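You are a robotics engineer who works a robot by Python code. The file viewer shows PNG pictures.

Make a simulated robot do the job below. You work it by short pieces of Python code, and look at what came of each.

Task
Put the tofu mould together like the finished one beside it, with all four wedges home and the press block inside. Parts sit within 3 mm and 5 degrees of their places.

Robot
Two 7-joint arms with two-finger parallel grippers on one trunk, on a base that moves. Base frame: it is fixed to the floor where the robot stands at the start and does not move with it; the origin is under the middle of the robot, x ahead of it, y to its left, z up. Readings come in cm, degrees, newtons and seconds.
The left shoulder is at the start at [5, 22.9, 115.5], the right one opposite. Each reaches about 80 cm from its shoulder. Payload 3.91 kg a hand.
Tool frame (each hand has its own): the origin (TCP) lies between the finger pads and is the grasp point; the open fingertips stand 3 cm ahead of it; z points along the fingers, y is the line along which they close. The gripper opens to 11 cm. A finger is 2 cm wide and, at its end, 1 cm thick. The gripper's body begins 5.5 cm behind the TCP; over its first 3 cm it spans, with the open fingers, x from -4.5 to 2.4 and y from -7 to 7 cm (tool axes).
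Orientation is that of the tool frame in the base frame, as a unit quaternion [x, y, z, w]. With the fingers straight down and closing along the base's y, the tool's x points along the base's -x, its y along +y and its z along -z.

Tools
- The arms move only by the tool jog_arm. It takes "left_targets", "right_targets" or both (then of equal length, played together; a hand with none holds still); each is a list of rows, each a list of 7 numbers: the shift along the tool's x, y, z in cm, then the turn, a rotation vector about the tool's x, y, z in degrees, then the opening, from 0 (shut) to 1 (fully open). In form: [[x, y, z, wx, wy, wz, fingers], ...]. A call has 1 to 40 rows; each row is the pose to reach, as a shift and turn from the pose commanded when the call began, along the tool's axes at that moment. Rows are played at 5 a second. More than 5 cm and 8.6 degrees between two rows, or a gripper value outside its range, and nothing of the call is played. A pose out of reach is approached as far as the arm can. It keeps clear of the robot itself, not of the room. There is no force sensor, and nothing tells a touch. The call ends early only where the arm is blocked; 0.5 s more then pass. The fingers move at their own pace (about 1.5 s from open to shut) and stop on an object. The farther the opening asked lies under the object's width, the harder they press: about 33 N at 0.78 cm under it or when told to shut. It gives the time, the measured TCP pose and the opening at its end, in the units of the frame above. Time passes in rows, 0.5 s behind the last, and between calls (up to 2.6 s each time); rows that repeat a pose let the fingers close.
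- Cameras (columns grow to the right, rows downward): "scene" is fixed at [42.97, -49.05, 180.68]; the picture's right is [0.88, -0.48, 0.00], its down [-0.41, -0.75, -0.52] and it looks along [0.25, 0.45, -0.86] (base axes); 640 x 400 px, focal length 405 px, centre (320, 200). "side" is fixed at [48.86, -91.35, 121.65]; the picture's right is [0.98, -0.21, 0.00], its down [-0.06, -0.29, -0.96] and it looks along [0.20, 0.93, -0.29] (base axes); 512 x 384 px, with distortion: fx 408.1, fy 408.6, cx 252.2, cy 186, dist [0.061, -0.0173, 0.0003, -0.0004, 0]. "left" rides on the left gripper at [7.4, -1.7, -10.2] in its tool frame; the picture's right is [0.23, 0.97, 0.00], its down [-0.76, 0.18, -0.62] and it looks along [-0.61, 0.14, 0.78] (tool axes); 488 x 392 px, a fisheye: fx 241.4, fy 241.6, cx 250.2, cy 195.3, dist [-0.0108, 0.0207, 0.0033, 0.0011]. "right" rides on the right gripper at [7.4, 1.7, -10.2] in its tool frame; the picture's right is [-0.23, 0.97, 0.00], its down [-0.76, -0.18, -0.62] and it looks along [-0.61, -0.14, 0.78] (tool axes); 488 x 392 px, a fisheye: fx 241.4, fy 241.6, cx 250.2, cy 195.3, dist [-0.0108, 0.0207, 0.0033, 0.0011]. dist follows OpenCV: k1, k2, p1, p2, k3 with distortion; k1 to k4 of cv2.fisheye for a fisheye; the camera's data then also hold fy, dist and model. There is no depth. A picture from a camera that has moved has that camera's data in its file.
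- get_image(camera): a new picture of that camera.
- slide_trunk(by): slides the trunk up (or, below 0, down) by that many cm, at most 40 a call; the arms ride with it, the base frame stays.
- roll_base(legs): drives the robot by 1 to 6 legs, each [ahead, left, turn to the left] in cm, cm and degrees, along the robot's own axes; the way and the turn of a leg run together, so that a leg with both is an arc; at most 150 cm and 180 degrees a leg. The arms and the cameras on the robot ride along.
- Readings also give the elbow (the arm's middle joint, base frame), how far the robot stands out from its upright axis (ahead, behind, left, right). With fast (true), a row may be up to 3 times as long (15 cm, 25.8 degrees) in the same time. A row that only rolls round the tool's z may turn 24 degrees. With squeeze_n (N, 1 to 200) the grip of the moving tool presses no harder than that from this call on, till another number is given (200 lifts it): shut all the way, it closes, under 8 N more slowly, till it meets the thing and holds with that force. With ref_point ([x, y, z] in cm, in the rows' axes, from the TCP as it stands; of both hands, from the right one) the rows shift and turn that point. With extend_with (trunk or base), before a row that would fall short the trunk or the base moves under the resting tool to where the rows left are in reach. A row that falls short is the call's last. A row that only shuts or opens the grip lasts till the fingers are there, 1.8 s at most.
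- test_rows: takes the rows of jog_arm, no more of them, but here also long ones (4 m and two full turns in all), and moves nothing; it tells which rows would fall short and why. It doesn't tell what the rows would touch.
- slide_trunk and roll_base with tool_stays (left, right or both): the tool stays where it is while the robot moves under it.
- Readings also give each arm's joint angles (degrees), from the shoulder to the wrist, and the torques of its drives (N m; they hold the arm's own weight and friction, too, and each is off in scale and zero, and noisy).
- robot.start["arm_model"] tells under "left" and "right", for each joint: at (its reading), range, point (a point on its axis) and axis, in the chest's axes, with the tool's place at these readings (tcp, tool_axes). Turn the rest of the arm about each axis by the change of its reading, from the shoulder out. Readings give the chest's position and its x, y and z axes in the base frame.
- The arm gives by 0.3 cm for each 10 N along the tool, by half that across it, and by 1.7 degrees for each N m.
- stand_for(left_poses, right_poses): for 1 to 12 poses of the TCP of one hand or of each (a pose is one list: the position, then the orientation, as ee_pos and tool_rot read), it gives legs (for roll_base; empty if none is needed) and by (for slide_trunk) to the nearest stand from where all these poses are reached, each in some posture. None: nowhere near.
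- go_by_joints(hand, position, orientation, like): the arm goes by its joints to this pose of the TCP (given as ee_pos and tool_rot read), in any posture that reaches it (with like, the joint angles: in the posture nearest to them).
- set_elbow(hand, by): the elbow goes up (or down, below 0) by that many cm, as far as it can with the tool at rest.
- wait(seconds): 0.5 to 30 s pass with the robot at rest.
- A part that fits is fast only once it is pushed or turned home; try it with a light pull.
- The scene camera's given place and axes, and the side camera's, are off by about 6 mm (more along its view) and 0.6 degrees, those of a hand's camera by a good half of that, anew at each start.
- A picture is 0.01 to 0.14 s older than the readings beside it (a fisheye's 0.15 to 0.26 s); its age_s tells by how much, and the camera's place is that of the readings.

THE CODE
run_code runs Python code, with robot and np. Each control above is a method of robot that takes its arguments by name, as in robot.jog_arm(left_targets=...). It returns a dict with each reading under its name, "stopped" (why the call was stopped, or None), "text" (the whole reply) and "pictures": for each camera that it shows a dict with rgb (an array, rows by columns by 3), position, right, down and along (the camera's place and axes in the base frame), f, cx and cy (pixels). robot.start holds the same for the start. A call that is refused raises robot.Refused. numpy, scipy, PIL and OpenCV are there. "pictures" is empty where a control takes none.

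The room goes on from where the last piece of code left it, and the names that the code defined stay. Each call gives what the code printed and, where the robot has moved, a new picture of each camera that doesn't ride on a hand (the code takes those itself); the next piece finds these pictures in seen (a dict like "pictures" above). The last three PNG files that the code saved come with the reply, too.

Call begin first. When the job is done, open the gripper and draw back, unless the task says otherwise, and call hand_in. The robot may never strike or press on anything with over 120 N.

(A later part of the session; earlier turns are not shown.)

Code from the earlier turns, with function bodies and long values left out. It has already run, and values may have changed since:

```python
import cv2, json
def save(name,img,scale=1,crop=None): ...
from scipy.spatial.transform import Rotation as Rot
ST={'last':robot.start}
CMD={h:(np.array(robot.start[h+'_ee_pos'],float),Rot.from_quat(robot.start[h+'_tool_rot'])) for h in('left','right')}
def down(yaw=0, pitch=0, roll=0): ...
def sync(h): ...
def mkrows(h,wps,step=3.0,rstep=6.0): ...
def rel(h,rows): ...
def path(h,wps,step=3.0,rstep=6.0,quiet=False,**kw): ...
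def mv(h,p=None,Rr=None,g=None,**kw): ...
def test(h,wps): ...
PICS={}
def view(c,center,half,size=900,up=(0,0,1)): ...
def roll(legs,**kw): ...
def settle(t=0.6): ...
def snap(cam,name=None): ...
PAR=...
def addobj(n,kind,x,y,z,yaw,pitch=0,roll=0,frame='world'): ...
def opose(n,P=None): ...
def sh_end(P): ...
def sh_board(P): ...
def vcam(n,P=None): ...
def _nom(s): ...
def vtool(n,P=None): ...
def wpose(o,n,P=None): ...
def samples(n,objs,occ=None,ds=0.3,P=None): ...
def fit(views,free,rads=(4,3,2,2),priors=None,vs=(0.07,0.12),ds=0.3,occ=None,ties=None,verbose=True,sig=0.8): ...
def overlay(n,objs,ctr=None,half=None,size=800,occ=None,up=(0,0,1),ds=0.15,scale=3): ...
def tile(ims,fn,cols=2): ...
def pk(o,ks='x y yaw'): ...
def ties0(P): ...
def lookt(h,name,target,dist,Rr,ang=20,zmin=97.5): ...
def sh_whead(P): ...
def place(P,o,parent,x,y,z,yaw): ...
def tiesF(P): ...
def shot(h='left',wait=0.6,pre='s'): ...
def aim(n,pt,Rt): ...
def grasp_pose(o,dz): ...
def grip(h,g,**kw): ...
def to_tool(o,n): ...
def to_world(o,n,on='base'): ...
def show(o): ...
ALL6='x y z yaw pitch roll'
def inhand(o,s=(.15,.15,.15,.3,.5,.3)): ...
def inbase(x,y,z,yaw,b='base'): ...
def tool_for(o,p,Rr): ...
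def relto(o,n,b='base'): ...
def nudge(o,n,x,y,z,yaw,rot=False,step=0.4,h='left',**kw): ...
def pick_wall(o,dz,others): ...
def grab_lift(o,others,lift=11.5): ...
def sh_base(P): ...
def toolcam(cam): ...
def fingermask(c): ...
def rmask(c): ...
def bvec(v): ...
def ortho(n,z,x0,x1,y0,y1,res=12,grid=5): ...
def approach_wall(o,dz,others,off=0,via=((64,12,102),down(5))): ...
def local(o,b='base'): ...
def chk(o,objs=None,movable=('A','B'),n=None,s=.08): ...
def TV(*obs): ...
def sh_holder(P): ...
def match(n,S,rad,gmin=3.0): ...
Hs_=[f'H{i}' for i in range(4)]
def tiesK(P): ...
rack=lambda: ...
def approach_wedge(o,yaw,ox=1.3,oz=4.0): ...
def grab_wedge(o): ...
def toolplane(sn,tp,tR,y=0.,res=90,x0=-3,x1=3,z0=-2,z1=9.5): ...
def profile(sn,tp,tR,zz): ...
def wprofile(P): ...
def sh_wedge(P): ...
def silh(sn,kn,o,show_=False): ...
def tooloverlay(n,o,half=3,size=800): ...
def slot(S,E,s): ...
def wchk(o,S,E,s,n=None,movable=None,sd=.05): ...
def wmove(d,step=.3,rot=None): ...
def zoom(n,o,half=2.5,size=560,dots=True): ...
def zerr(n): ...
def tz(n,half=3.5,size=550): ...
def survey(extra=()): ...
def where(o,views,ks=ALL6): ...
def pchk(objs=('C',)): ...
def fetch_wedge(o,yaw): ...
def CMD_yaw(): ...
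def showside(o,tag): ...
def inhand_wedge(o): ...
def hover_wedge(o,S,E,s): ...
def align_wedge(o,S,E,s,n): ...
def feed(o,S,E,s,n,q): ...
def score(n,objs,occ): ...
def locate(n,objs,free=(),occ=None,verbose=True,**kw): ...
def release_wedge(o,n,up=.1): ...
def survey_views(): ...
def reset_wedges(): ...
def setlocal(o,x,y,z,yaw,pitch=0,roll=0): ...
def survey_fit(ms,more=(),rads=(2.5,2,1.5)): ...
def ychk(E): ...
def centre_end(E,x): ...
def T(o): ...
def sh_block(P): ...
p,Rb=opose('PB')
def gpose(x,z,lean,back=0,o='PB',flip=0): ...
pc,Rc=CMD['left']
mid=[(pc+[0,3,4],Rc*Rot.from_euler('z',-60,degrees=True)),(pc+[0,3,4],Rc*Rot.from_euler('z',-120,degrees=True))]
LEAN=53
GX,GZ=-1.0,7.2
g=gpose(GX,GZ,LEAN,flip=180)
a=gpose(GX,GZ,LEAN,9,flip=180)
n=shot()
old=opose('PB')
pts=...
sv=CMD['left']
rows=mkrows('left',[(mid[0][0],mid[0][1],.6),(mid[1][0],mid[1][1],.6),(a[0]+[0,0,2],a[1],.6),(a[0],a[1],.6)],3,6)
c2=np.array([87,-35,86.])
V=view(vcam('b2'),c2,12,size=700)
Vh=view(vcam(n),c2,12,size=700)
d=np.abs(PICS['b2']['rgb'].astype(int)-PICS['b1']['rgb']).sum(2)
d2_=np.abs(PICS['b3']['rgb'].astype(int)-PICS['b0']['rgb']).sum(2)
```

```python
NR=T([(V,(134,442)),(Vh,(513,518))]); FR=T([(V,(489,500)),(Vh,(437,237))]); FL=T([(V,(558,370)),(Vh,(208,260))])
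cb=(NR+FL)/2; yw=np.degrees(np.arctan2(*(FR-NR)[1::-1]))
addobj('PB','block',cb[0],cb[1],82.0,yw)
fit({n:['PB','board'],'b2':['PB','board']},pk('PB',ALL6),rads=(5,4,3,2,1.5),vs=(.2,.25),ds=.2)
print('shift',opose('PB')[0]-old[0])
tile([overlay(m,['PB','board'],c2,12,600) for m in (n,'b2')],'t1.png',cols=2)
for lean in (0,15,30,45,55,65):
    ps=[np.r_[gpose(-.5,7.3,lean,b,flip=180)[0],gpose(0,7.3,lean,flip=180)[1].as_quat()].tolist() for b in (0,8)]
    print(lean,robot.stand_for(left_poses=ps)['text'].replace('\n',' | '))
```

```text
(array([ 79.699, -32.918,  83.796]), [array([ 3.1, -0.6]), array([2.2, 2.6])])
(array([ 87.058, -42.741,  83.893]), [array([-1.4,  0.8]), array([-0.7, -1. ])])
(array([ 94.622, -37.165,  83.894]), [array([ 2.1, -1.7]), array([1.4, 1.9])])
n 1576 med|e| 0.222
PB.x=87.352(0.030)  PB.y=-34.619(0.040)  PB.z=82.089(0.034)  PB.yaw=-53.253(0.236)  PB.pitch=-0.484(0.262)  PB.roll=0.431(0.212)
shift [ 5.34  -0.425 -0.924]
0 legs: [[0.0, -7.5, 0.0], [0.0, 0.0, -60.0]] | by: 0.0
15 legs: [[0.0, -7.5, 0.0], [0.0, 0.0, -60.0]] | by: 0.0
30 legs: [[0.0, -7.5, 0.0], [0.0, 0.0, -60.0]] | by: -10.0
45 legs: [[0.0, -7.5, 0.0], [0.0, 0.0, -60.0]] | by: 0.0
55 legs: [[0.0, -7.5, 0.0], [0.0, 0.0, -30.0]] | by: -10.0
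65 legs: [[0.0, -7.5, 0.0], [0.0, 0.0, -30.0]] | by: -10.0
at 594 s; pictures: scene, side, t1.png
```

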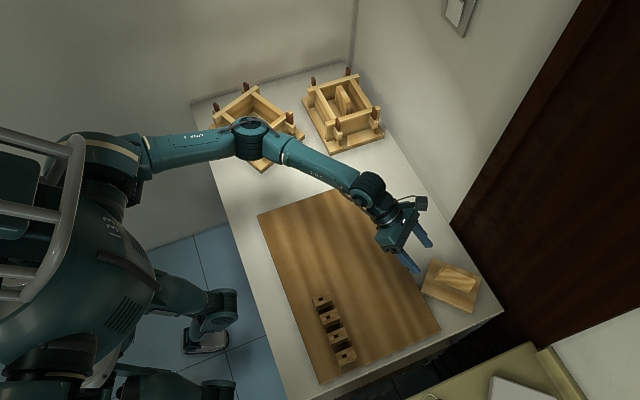

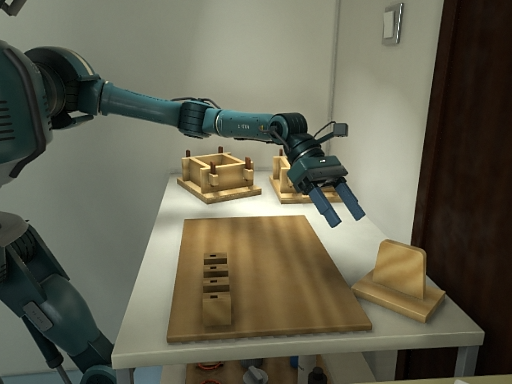

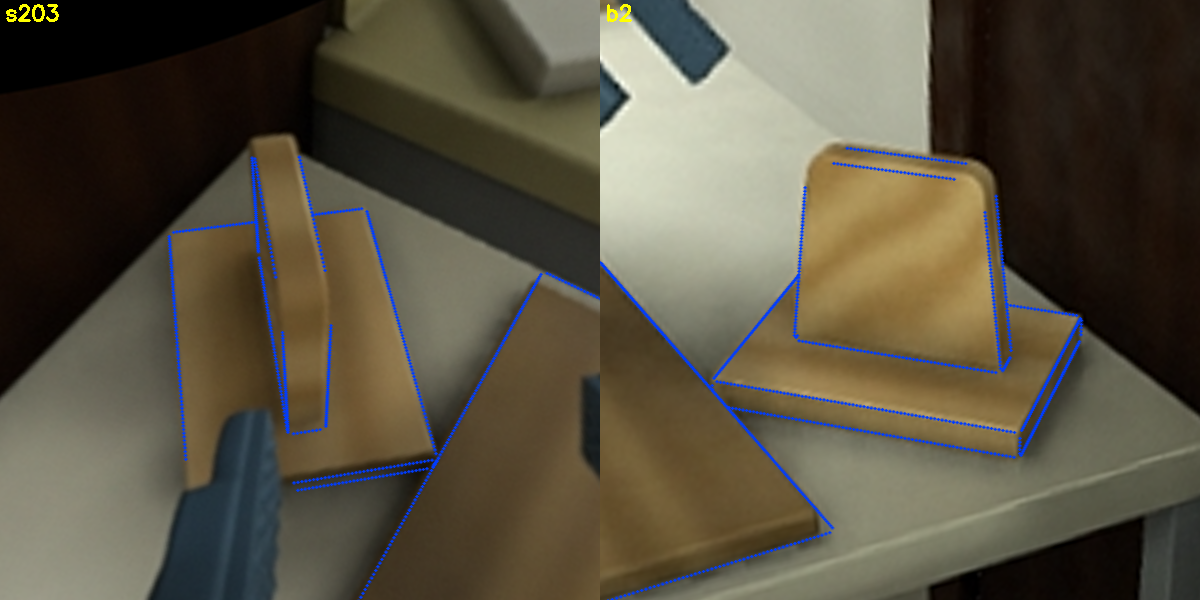

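```python
pc,Rc=CMD['left']
mv('left',pc-Rc.apply([0,0,5])+[0,0,2],step=2,quiet=True)
mv('left',np.array([70,-12,104.]),down(-53,40)*Rot.from_euler('z',180,degrees=True))
snap('right','r9'); save('t1.png',PICS['r9']['rgb'],2)
print(ST['last']['text'])
```

```text
left t 596.7 pos [ 69.95 -11.8  104.04] err [-0.05  0.2   0.04] roterr [-0.09 -0.06  0.03] open 6.63 J [80.3, 53.4, -70.9, 109.1, -109.9, 66.8, 28.0] elb [55.1, 26.13, 112.13] stopped None
time_s: 596.7
left_ee_pos: [69.95, -11.8, 104.04]
left_tool_rot: [0.841, -0.419, 0.307, 0.153]
left_opening: 6.63
left_joint angles: [80.3, 53.4, -70.9, 109.1, -109.9, 66.8, 28.0]
left_joint torques: [11.56, 0.53, 5.34, -0.37, -0.27, -0.52, -0.05]
left_elbow: [55.1, 26.13, 112.13]
right_ee_pos: [23.33, -45.7, 107.73]
right_tool_rot: [0.213, 0.977, 0.001, -0.001]
right_opening: 10.97
right_joint angles: [98.7, 87.3, -68.3, 137.8, -66.0, 109.6, -125.1]
right_joint torques: [5.27, -1.65, 3.84, -1.64, 0.09, 0.02, -0.06]
right_elbow: [-1.91, -58.26, 116.14]
left joints allow a turn about the tool's z of: [200.0, -150.0]
trunk travel left (down, up): [-36.9, 13.4]
robot x, y, heading: [13.27, -6.07, -24.5]
stands out: [58.6, 29.5, 53.5, 60.1]
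chest position: [13.02, -5.95, 114.85]
chest axes: [[0.9097, -0.4152, -0.0001], [0.4152, 0.9097, -0.0001], [0.0002, 0.0, 1.0]]
at 597 s; pictures: scene, side, t1.png
```

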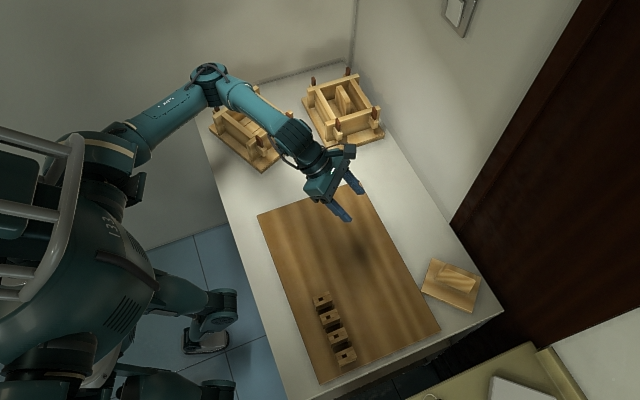

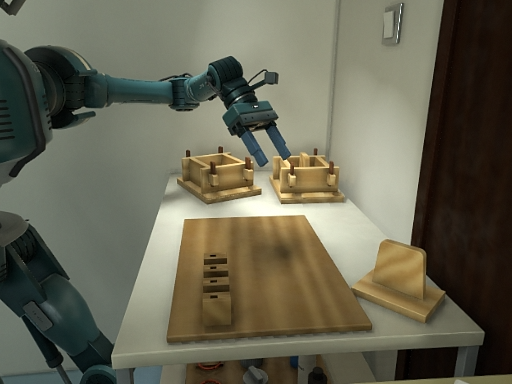

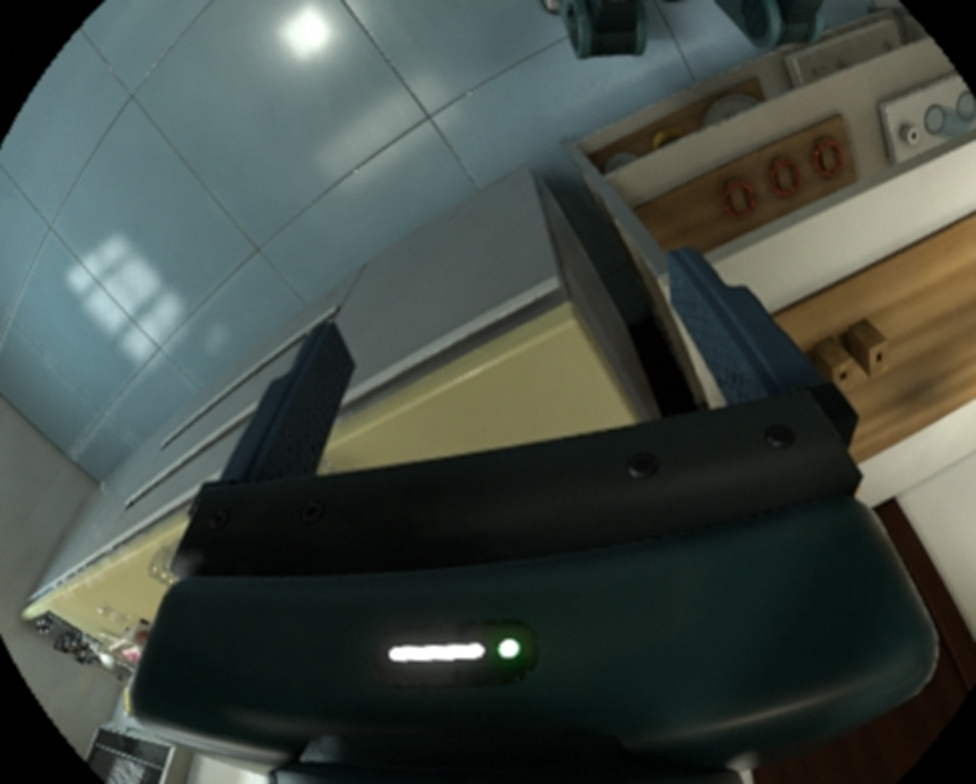

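```python
r=roll([[0,0,-22]]); settle(1.0); sync('left'); sync('right')
n=shot(); 
for lean in (35,40,45,50):
    g=gpose(-.5,7.2,lean,flip=180); a=gpose(-.5,7.2,lean,10,flip=180); print(lean,end=' ')
    r=robot.test_rows(left_targets=rel('left',mkrows('left',[a,g,(g[0]+[1.5,-1,0],g[1]),(g[0]+[0,0,4],g[1])],30,45))); print(r['text'][:200].replace('\n',' | '))
save('t1.png',overlay(n,['PB','board']+Hs_))
```

```text
time_s: 598.3
left_ee_pos: [63.74, -32.55, 103.9]
left_tool_rot: [0.748, -0.57, 0.272, 0.207]
left_opening: 6.63
left_joint angles: [80.4, 53.2, -70.9, 108.9, -109.8, 66.8, 27.9]
left_joint torques: [11.2, 1.34, 5.82, 0.37, -0.22, -0.71, -0.02]
left_elbow: [64.12, 8.24, 112.08]
right_ee_pos: [7.88, -46.68, 107.81]
right_tool_rot: [0.394, 0.919, 0.001, -0.002]
right_opening: 10.97
right_joint angles: [98.7, 87.3, -68.3, 137.8, -66.0, 109.6, -125.1]
right_joint torques: [4.74, -1.65, 3.71, -2.03, 0.09, 0.06, -0.05]
right_elbow: [-19.92, -48.95, 115.97]
trunk travel left (down, up): [-36.8, 13.5]
robot x, y, heading: [13.02, -6.05, -46.3]
stands out: [58.6, 29.5, 53.5, 60.0]
chest position: [13.03, -5.94, 114.85]
chest axes: [[0.6917, -0.7222, 0.0], [0.7222, 0.6917, -0.0002], [0.0002, 0.0001, 1.0]]
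35 every row is in reach
40 every row is in reach
45 every row is in reach
50 every row is in reach
at 600 s; pictures: scene, side, t1.png
```

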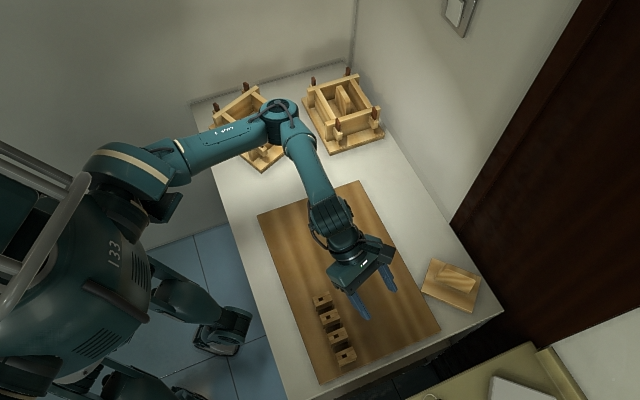

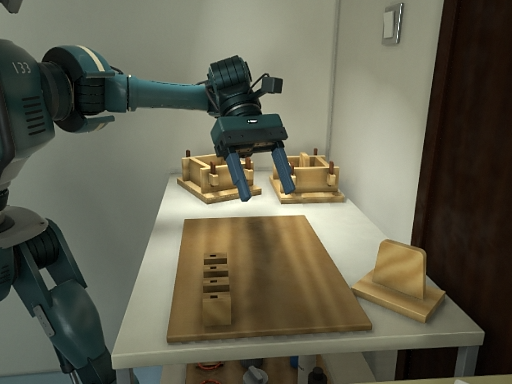

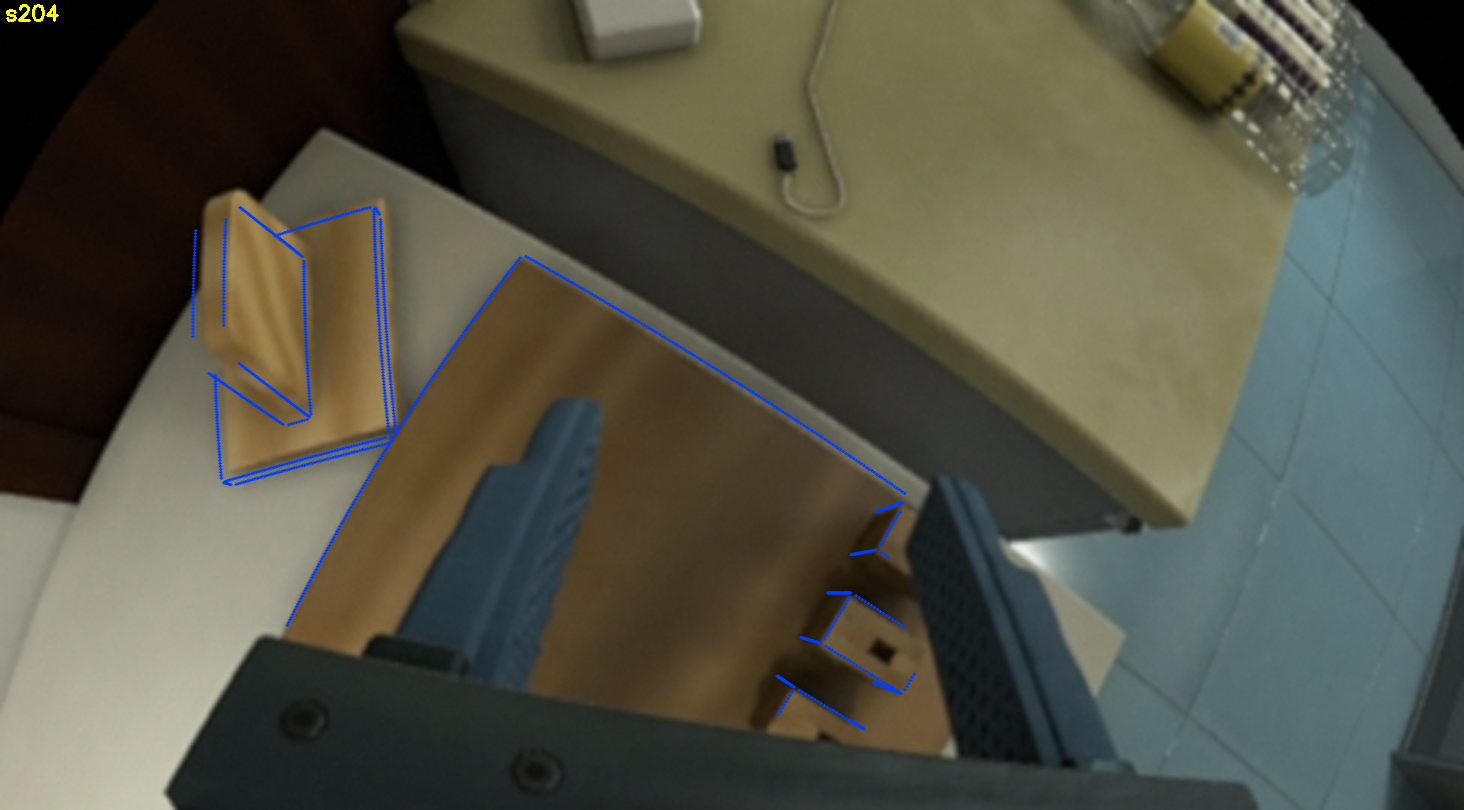

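```python
LEAN=38; GX,GZ=-.3,7.2
PAR['PB.pitch']=PAR['PB.roll']=0.
a=gpose(GX,GZ,LEAN,11,flip=180)
path('left',[(a[0]+[0,0,5],a[1],.7),(a[0],a[1],.7)],step=2)
n1=shot()
fit({n:['PB','board']+Hs_,n1:['PB','board'],'b2':['PB','board']},pk('PB','x y z yaw'),rads=(6,4,3,2,1.5),vs=(.2,.25),ds=.2)
p,Rr=wpose('PB',n1); tp,tR=vtool(n1); print('handle pt in tool',tR.inv().apply(p+Rr.apply([GX,0,GZ])-tp),(tR.inv()*Rr*down(0,LEAN)*Rot.from_euler('z',180,degrees=True)).as_rotvec(degrees=True))
save('t1.png',overlay(n1,['PB','board']))
```

```text
left t 603.0 pos [ 82.98 -29.03  97.98] err [-0.141 -0.078  0.023] roterr [-0.12 -0.23 -0.05] open 7.65 J [75.3, 51.8, -70.3, 77.2, -112.4, 59.2, 19.0] elb [63.53, 7.58, 110.36] stopped None
n 1980 med|e| 0.279
PB.x=87.230(0.028)  PB.y=-34.686(0.038)  PB.z=82.070(0.033)  PB.yaw=-53.399(0.222)
handle pt in tool [ 0.448  0.365 11.218] [-0.08   0.081 -0.161]
at 604 s; pictures: scene, side, t1.png
```

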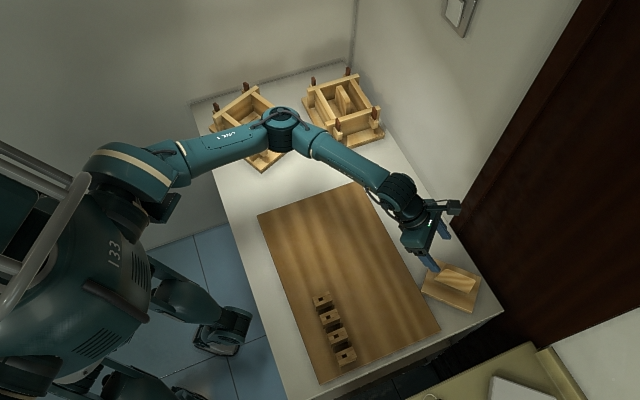

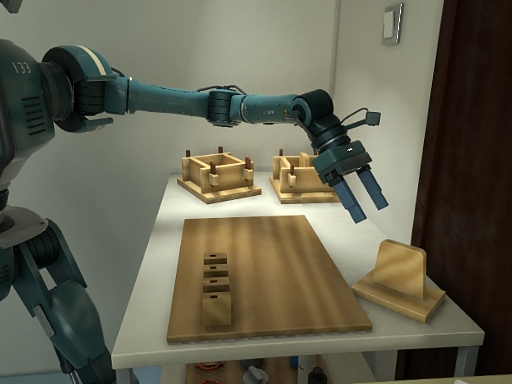

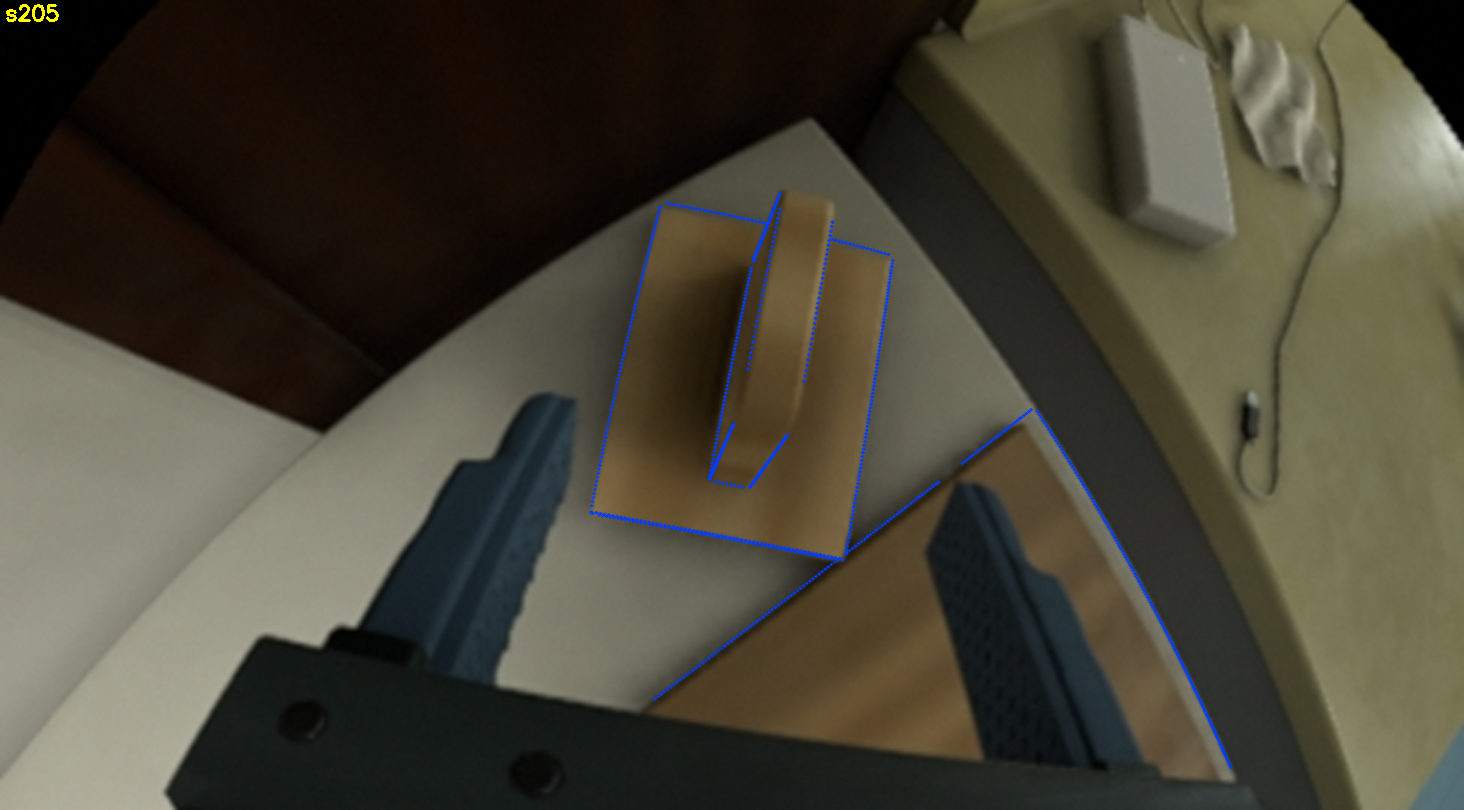

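```python
pc,Rc=CMD['left']
mv('left',pc+Rc.apply([.3,.3,11.0]),g=.55,step=1.5)
n2=shot()
def hp(n):
    p,Rr=wpose('PB',n); tp,tR=vtool(n); q=tR.inv().apply(p+Rr.apply([GX,0,GZ])-tp); e=(tR.inv()*Rr*down(0,LEAN)*Rot.from_euler('z',180,degrees=True)).as_rotvec(degrees=True); print('handle pt in tool',q,e); return q,e
for k in 'xyzabc': PAR[n2+'@'+k]=PAR[n1+'@'+k]
fit({n2:['PB']},[],rads=(5,3,2,1.5),vs=(.3,.25),ds=.2); hp(n2)
save('t1.png',overlay(n2,['PB','board']))
```

```text
left t 605.7 pos [ 86.93 -34.52  89.63] err [-0.144  0.227  0.156] roterr [-0.12 -0.23 -0.05] open 6.06 J [72.1, 34.5, -72.2, 47.4, -109.4, 47.3, 5.7] elb [62.39, -1.03, 107.65] stopped None
n 177 med|e| 0.203

handle pt in tool [0.106 0.054 0.38 ] [-0.144 -0.263  0.013]
at 606 s; pictures: scene, side, t1.png
```

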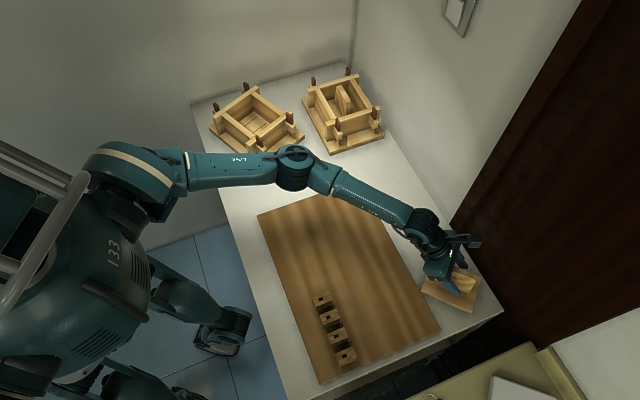

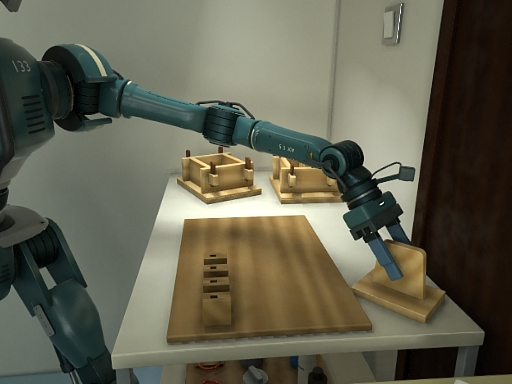

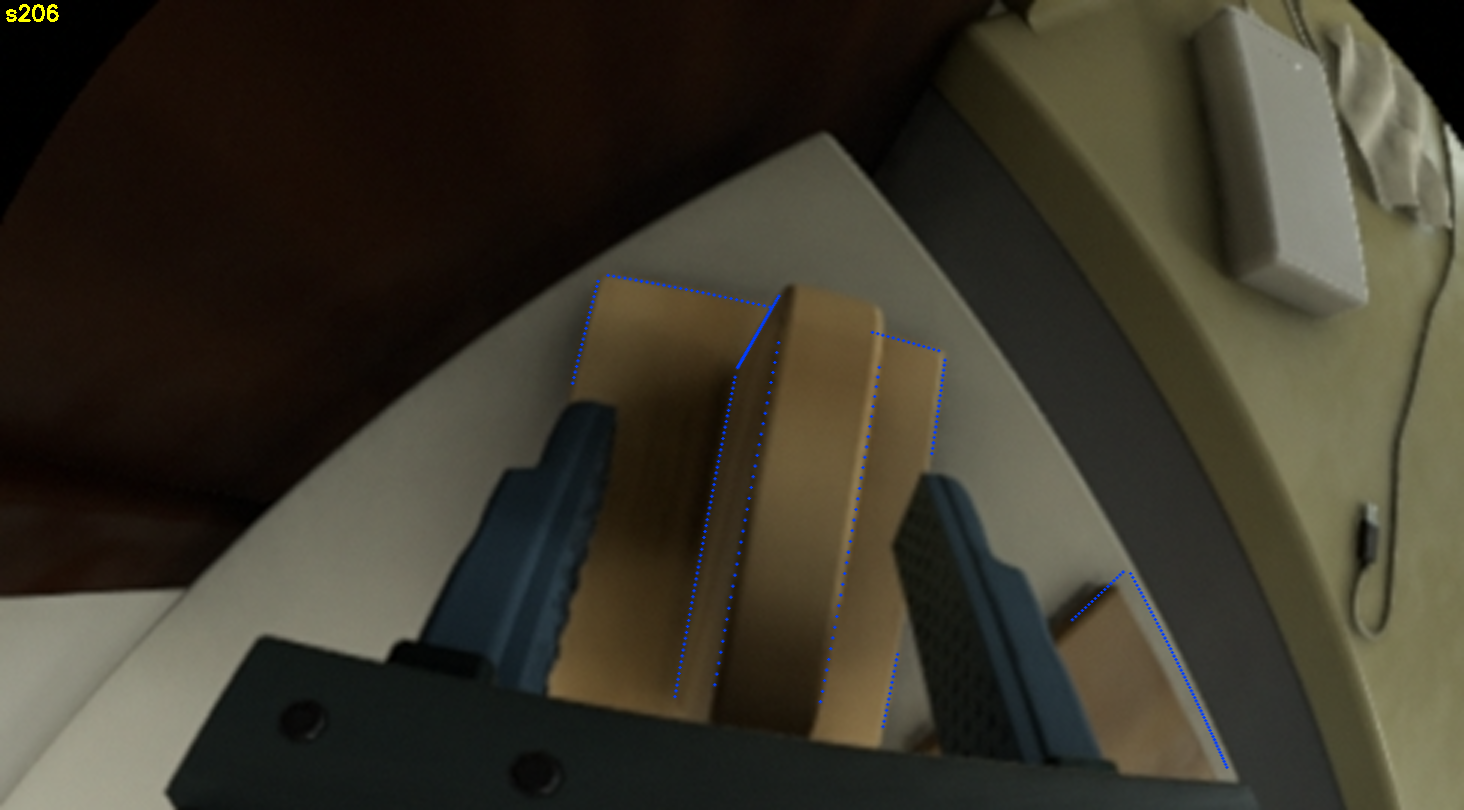

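```python
mv('left',g=.25,quiet=True); grip('left',0.,squeeze_n=200); settle(.6)
to_tool('PB',n2)
pc,Rc=CMD['left']; mv('left',pc+[0,0,1.5],step=.5,quiet=True); mv('left',pc+[-1,1.3,5],step=1)
n3=shot(); snap('side','b4'); show('PB')
save('t1.png',overlay(n3,['PB']))
```

```text
left t 607.9 pos [ 86.92 -34.51  89.62] err [-0.154  0.237  0.146] roterr [-0.18 -0.28  0.11] open 1.54 J [72.0, 34.5, -72.2, 47.5, -109.4, 47.3, 5.8] elb [62.52, -1.21, 107.28] stopped None
left t 610.6 pos [ 86.   -33.32  94.6 ] err [-0.074  0.127  0.126] roterr [-0.04 -0.23  0.12] open 1.54 J [75.4, 40.3, -72.0, 58.1, -110.7, 53.4, 11.1] elb [63.13, 1.64, 109.4] stopped None
PB tool [ -4.117   0.067   6.219   0.127 -38.263 179.817]
at 611 s; pictures: scene, side, t1.png
```

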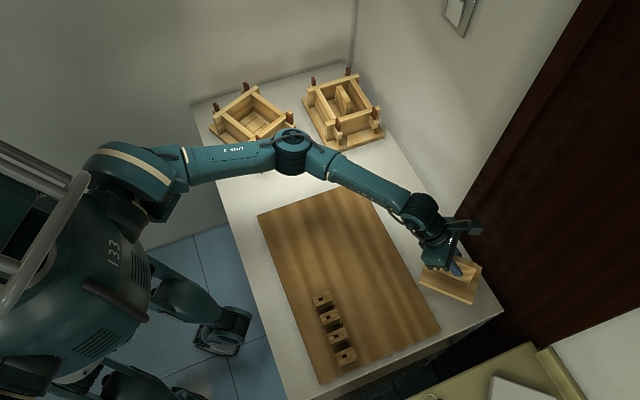

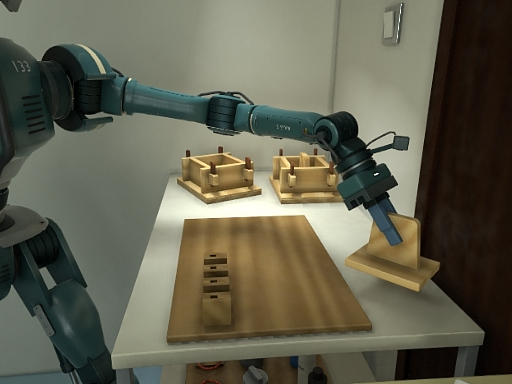

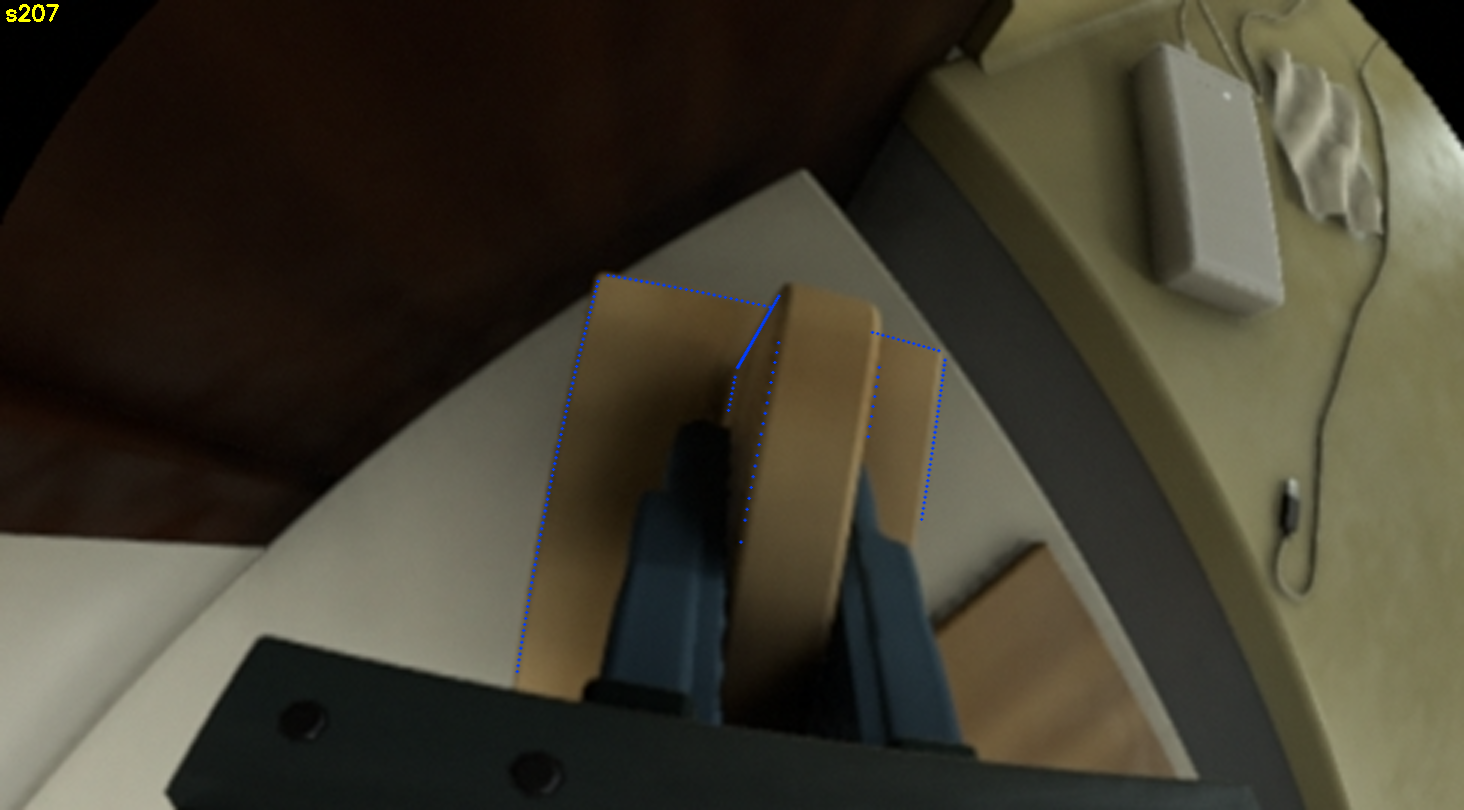

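```python
Rs=Rot.from_euler('z',-53,degrees=True)
tp,tR=tool_for('PB',np.array([71,-15,84.2]),Rs)
path('left',[(tp+[0,0,4],tR,0.),(tp,tR,0.)],step=1.5)
n4=shot(); snap('side','b5')
p,Rr=wpose('PB',n4); print(p,Rr.as_euler('ZYX',degrees=True))
addobj('PT','block',*p,*Rr.as_euler('ZYX',degrees=True))
fit({'b5':['PT']},pk('PT',ALL6),rads=(4,3,2,1.5),ds=.2,priors={k:(PAR[k],.3 if k[-2]=='.' else 1.) for k in pk('PT',ALL6)})
tile([overlay('b5',['PT','board'],p+[0,0,4],12,700),overlay(n4,['PB','board'],p+[0,0,4],12,700)],'t1.png',cols=2)
```

```text
left t 615.7 pos [ 70.56 -14.58  91.64] err [-0.11  -0.106  0.007] roterr [-0.12  0.05  0.09] open 1.54 J [57.9, 83.4, -73.0, 120.9, -126.6, 48.2, 43.5] elb [58.41, 23.71, 112.58] stopped None
[ 71.029 -15.172  84.298] [-52.966   0.065  -0.075]
n 421 med|e| 0.307
PT.x=71.002(0.089)  PT.y=-15.145(0.242)  PT.z=84.408(0.123)  PT.yaw=-52.834(0.585)  PT.pitch=-0.237(0.410)  PT.roll=0.344(0.459)
at 616 s; pictures: scene, side, t1.png
```

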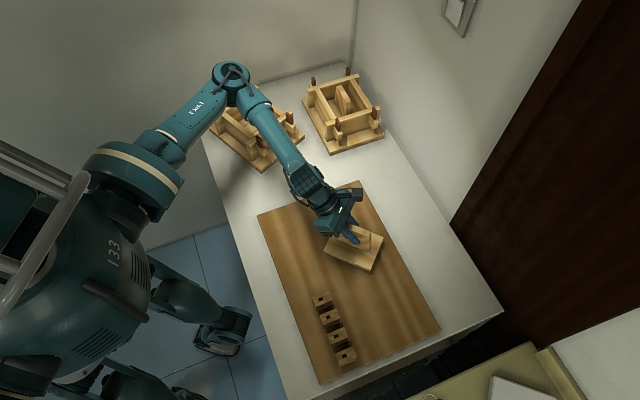

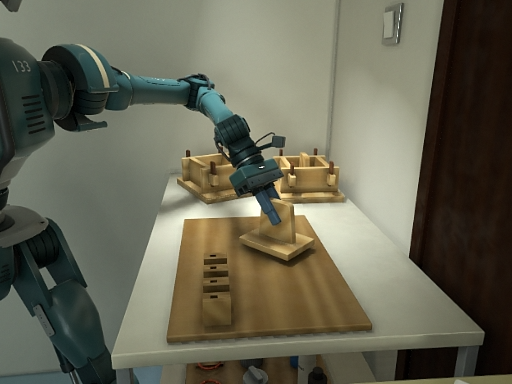

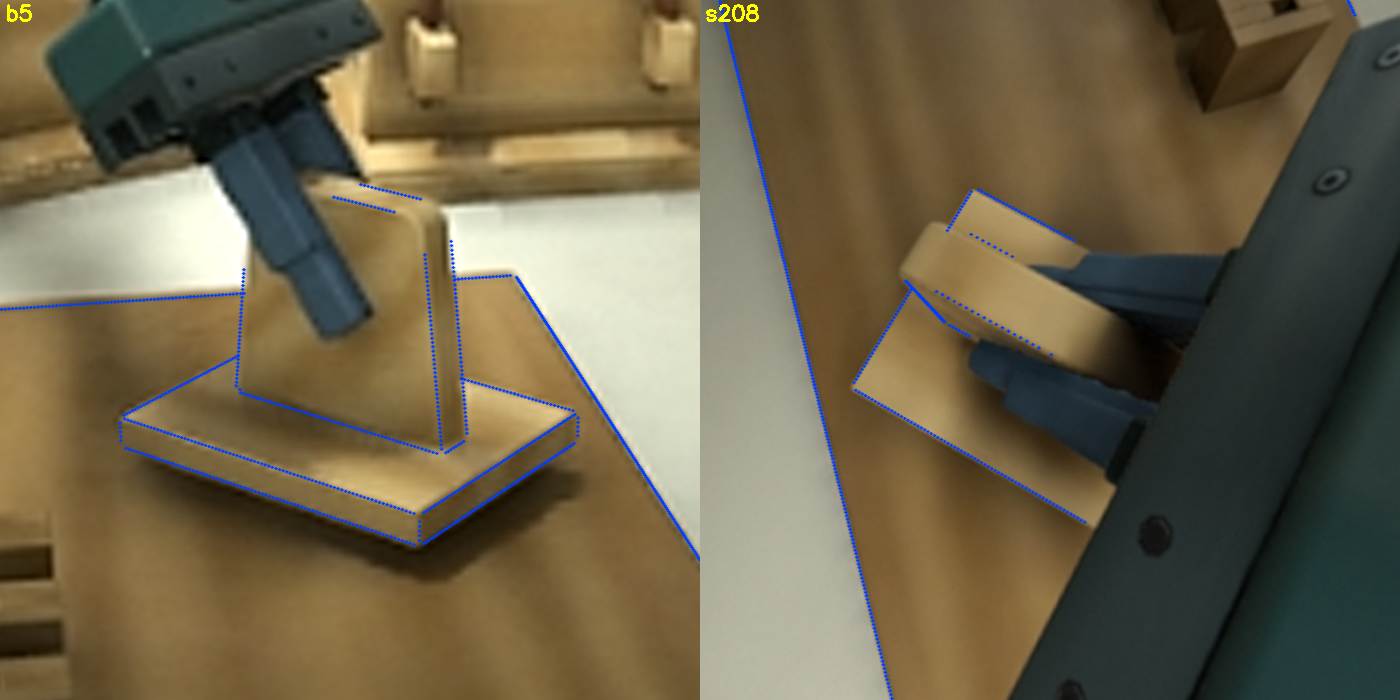

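```python
pc,Rc=CMD['left']
mv('left',pc+[0,0,-1.25],step=.3); n5=shot(); 
grip('left',.2); grip('left',.5)
to_world('PB',n5,on='board'); PAR['PB.z']=83.0; PAR['PB.pitch']=PAR['PB.roll']=0.; show('PB')
pc,Rc=CMD['left']; mv('left',pc-Rc.apply([0,0,8])+[0,0,1],step=1.5,quiet=True); mv('left',g=1.,quiet=True); n6=shot()
mv('left',np.array([64,-22,104.]),down(115,0)); n7=shot()
save('t1.png',overlay(n6,['PB','board'])); save('t2.png',overlay(n7,['PB','board']))
```

```text
left t 617.5 pos [ 70.64 -14.53  90.81] err [-0.03  -0.056  0.427] roterr [-0.17 -0.05  0.11] open 1.54 J [56.8, 82.9, -73.5, 120.2, -128.1, 47.0, 44.1] elb [58.66, 23.73, 112.21] stopped None
left t 619.4 pos [ 70.55 -14.52  90.52] err [-0.12  -0.046  0.137] roterr [-0.17 -0.05  0.11] open 2.15 J [56.4, 82.9, -73.7, 120.3, -128.8, 46.7, 44.6] elb [58.66, 23.73, 112.21] stopped None
left t 620.2 pos [ 70.55 -14.52  90.52] err [-0.12  -0.046  0.137] roterr [-0.17 -0.05  0.11] open 5.46 J [56.4, 83.0, -73.7, 120.3, -128.8, 46.7, 44.7] elb [58.66, 23.73, 112.21] stopped None
PB world [ 70.973 -15.069  83.    -52.97    0.      0.   ]
left t 625.6 pos [ 63.83 -22.12 104.05] err [-0.17 -0.12  0.05] roterr [-0.16 -0.04 -0.25] open 10.97 J [85.5, 50.4, -68.8, 99.4, -90.1, 107.8, 29.6] elb [63.98, 6.34, 113.84] stopped None
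at 626 s; pictures: scene, side, t1.png, t2.png
```

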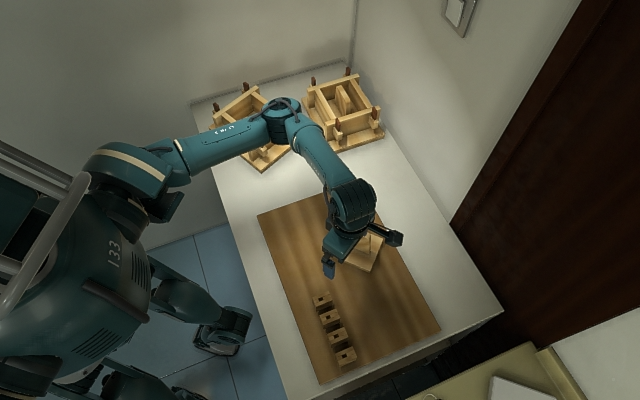

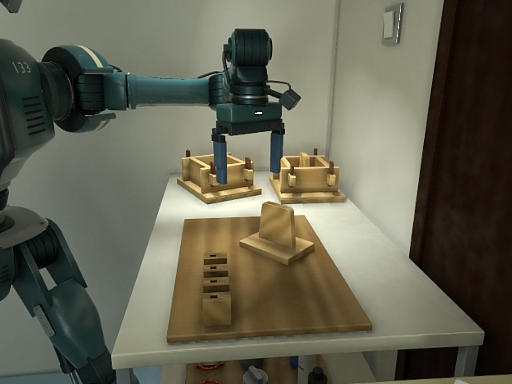

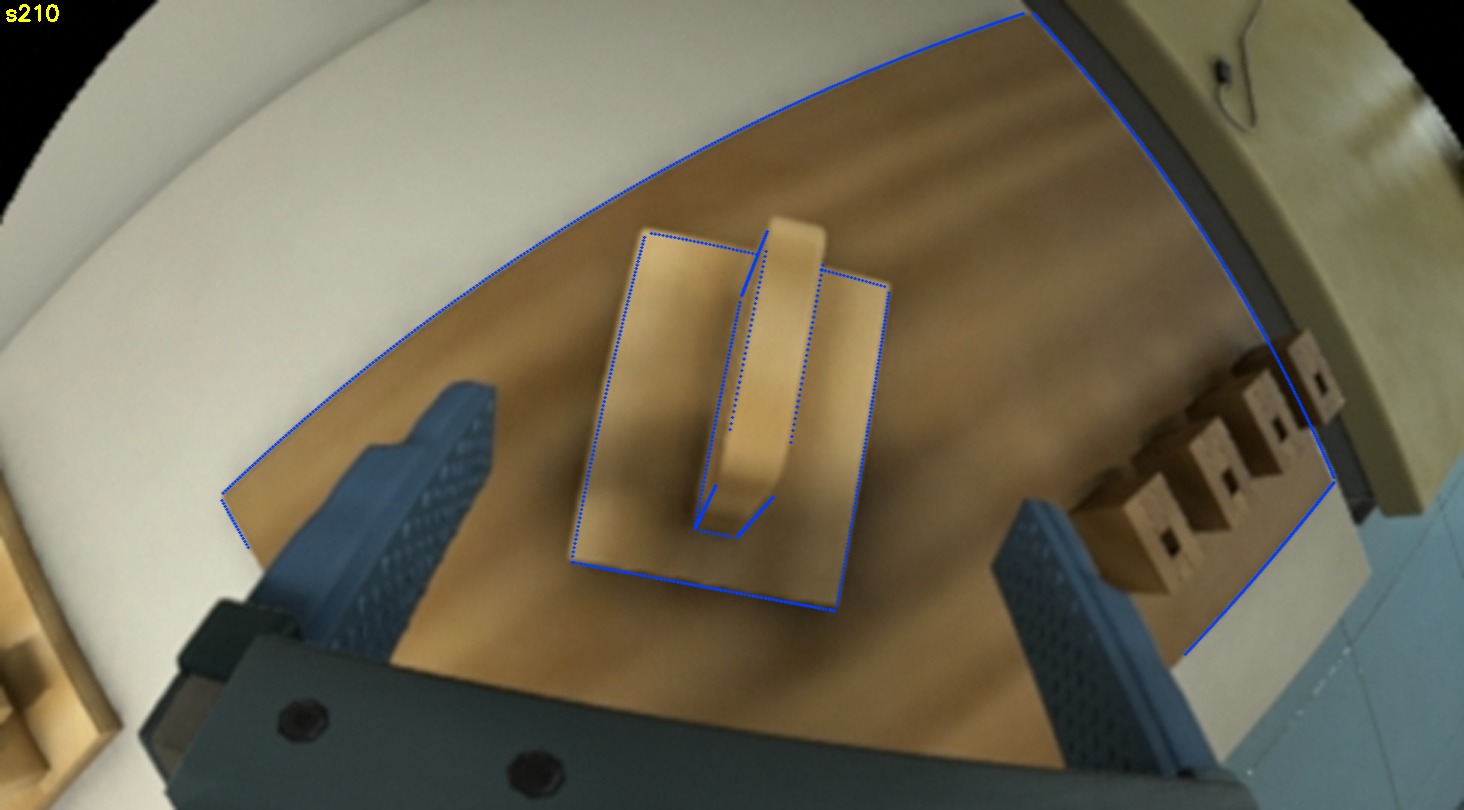

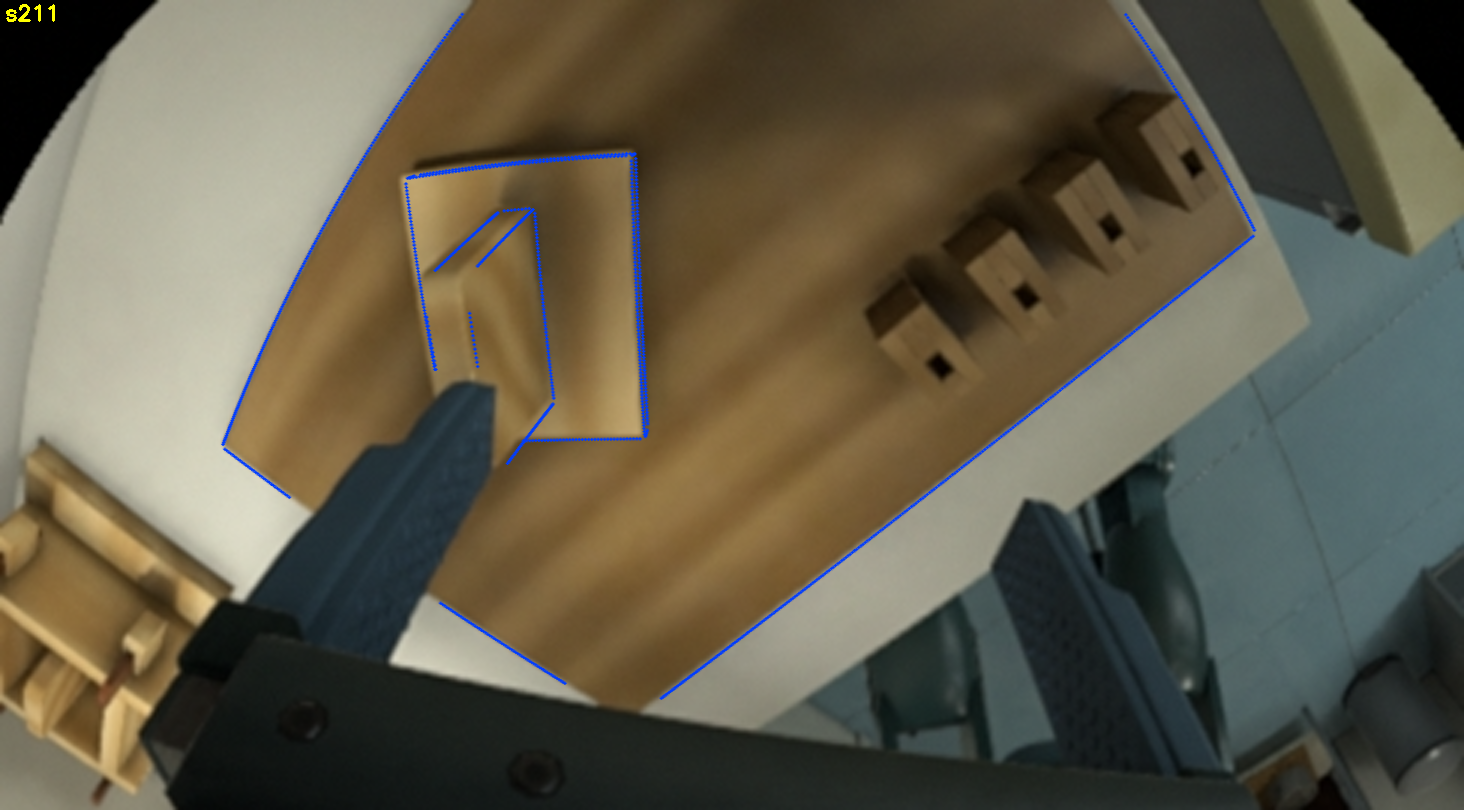

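```python
r=robot.roll_base(legs=[[0,0,21.8]]); ST['last']=r; settle(1.0); sync('left'); sync('right'); print([l for l in r['text'].split('\n') if 'heading' in l or 'stopp' in l], r['stopped'])
bp,bR=opose('PB')
vs_=[]
for yaw,pit,off in [(127,0,(0,0,19)),(170,0,(2,0,18.5)),(85,0,(-2,2,18.5)),(37,10,(-4,-4,17)),(0,25,(-12,0,13))]:
    p=bp+np.array(off,float); Rr=down(yaw,pit)
    r=robot.test_rows(left_targets=rel('left',mkrows('left',[(p,Rr)],30,45)))
    if 'every row' not in r['text']: print(yaw,r['text'][:150]); continue
    if pit>20: mv('left',p+[0,0,5],Rr,quiet=True)
    mv('left',p,Rr,quiet=True); vs_.append(shot())
fit({m:['PB','board'] for m in vs_+[n6,n7]},pk('PB','x y yaw')+['pL','pW','pc','pH','gL_','gL2','gT','gH'],rads=(4,3,2,1.5),vs=(.12,.2),ds=.2)
tile([overlay(m,['PB','board'],bp+[0,0,4],10,520) for m in vs_+[n6]],'t1.png',cols=3)
```

```text
['robot x, y, heading: [13.19, -6.1, -25.1]'] None
n 5463 med|e| 0.125
PB.x=71.146(0.010)  PB.y=-15.097(0.016)  PB.yaw=-52.688(0.072)  pL=12.706(0.016)  pW=9.734(0.014)  pc=0.338(0.042)  pH=1.546(0.021)  gL_=8.777(0.055)  gL2=7.246(0.046)  gT=1.499(0.014)  gH=9.873(0.022)
at 644 s; pictures: scene, side, t1.png
```

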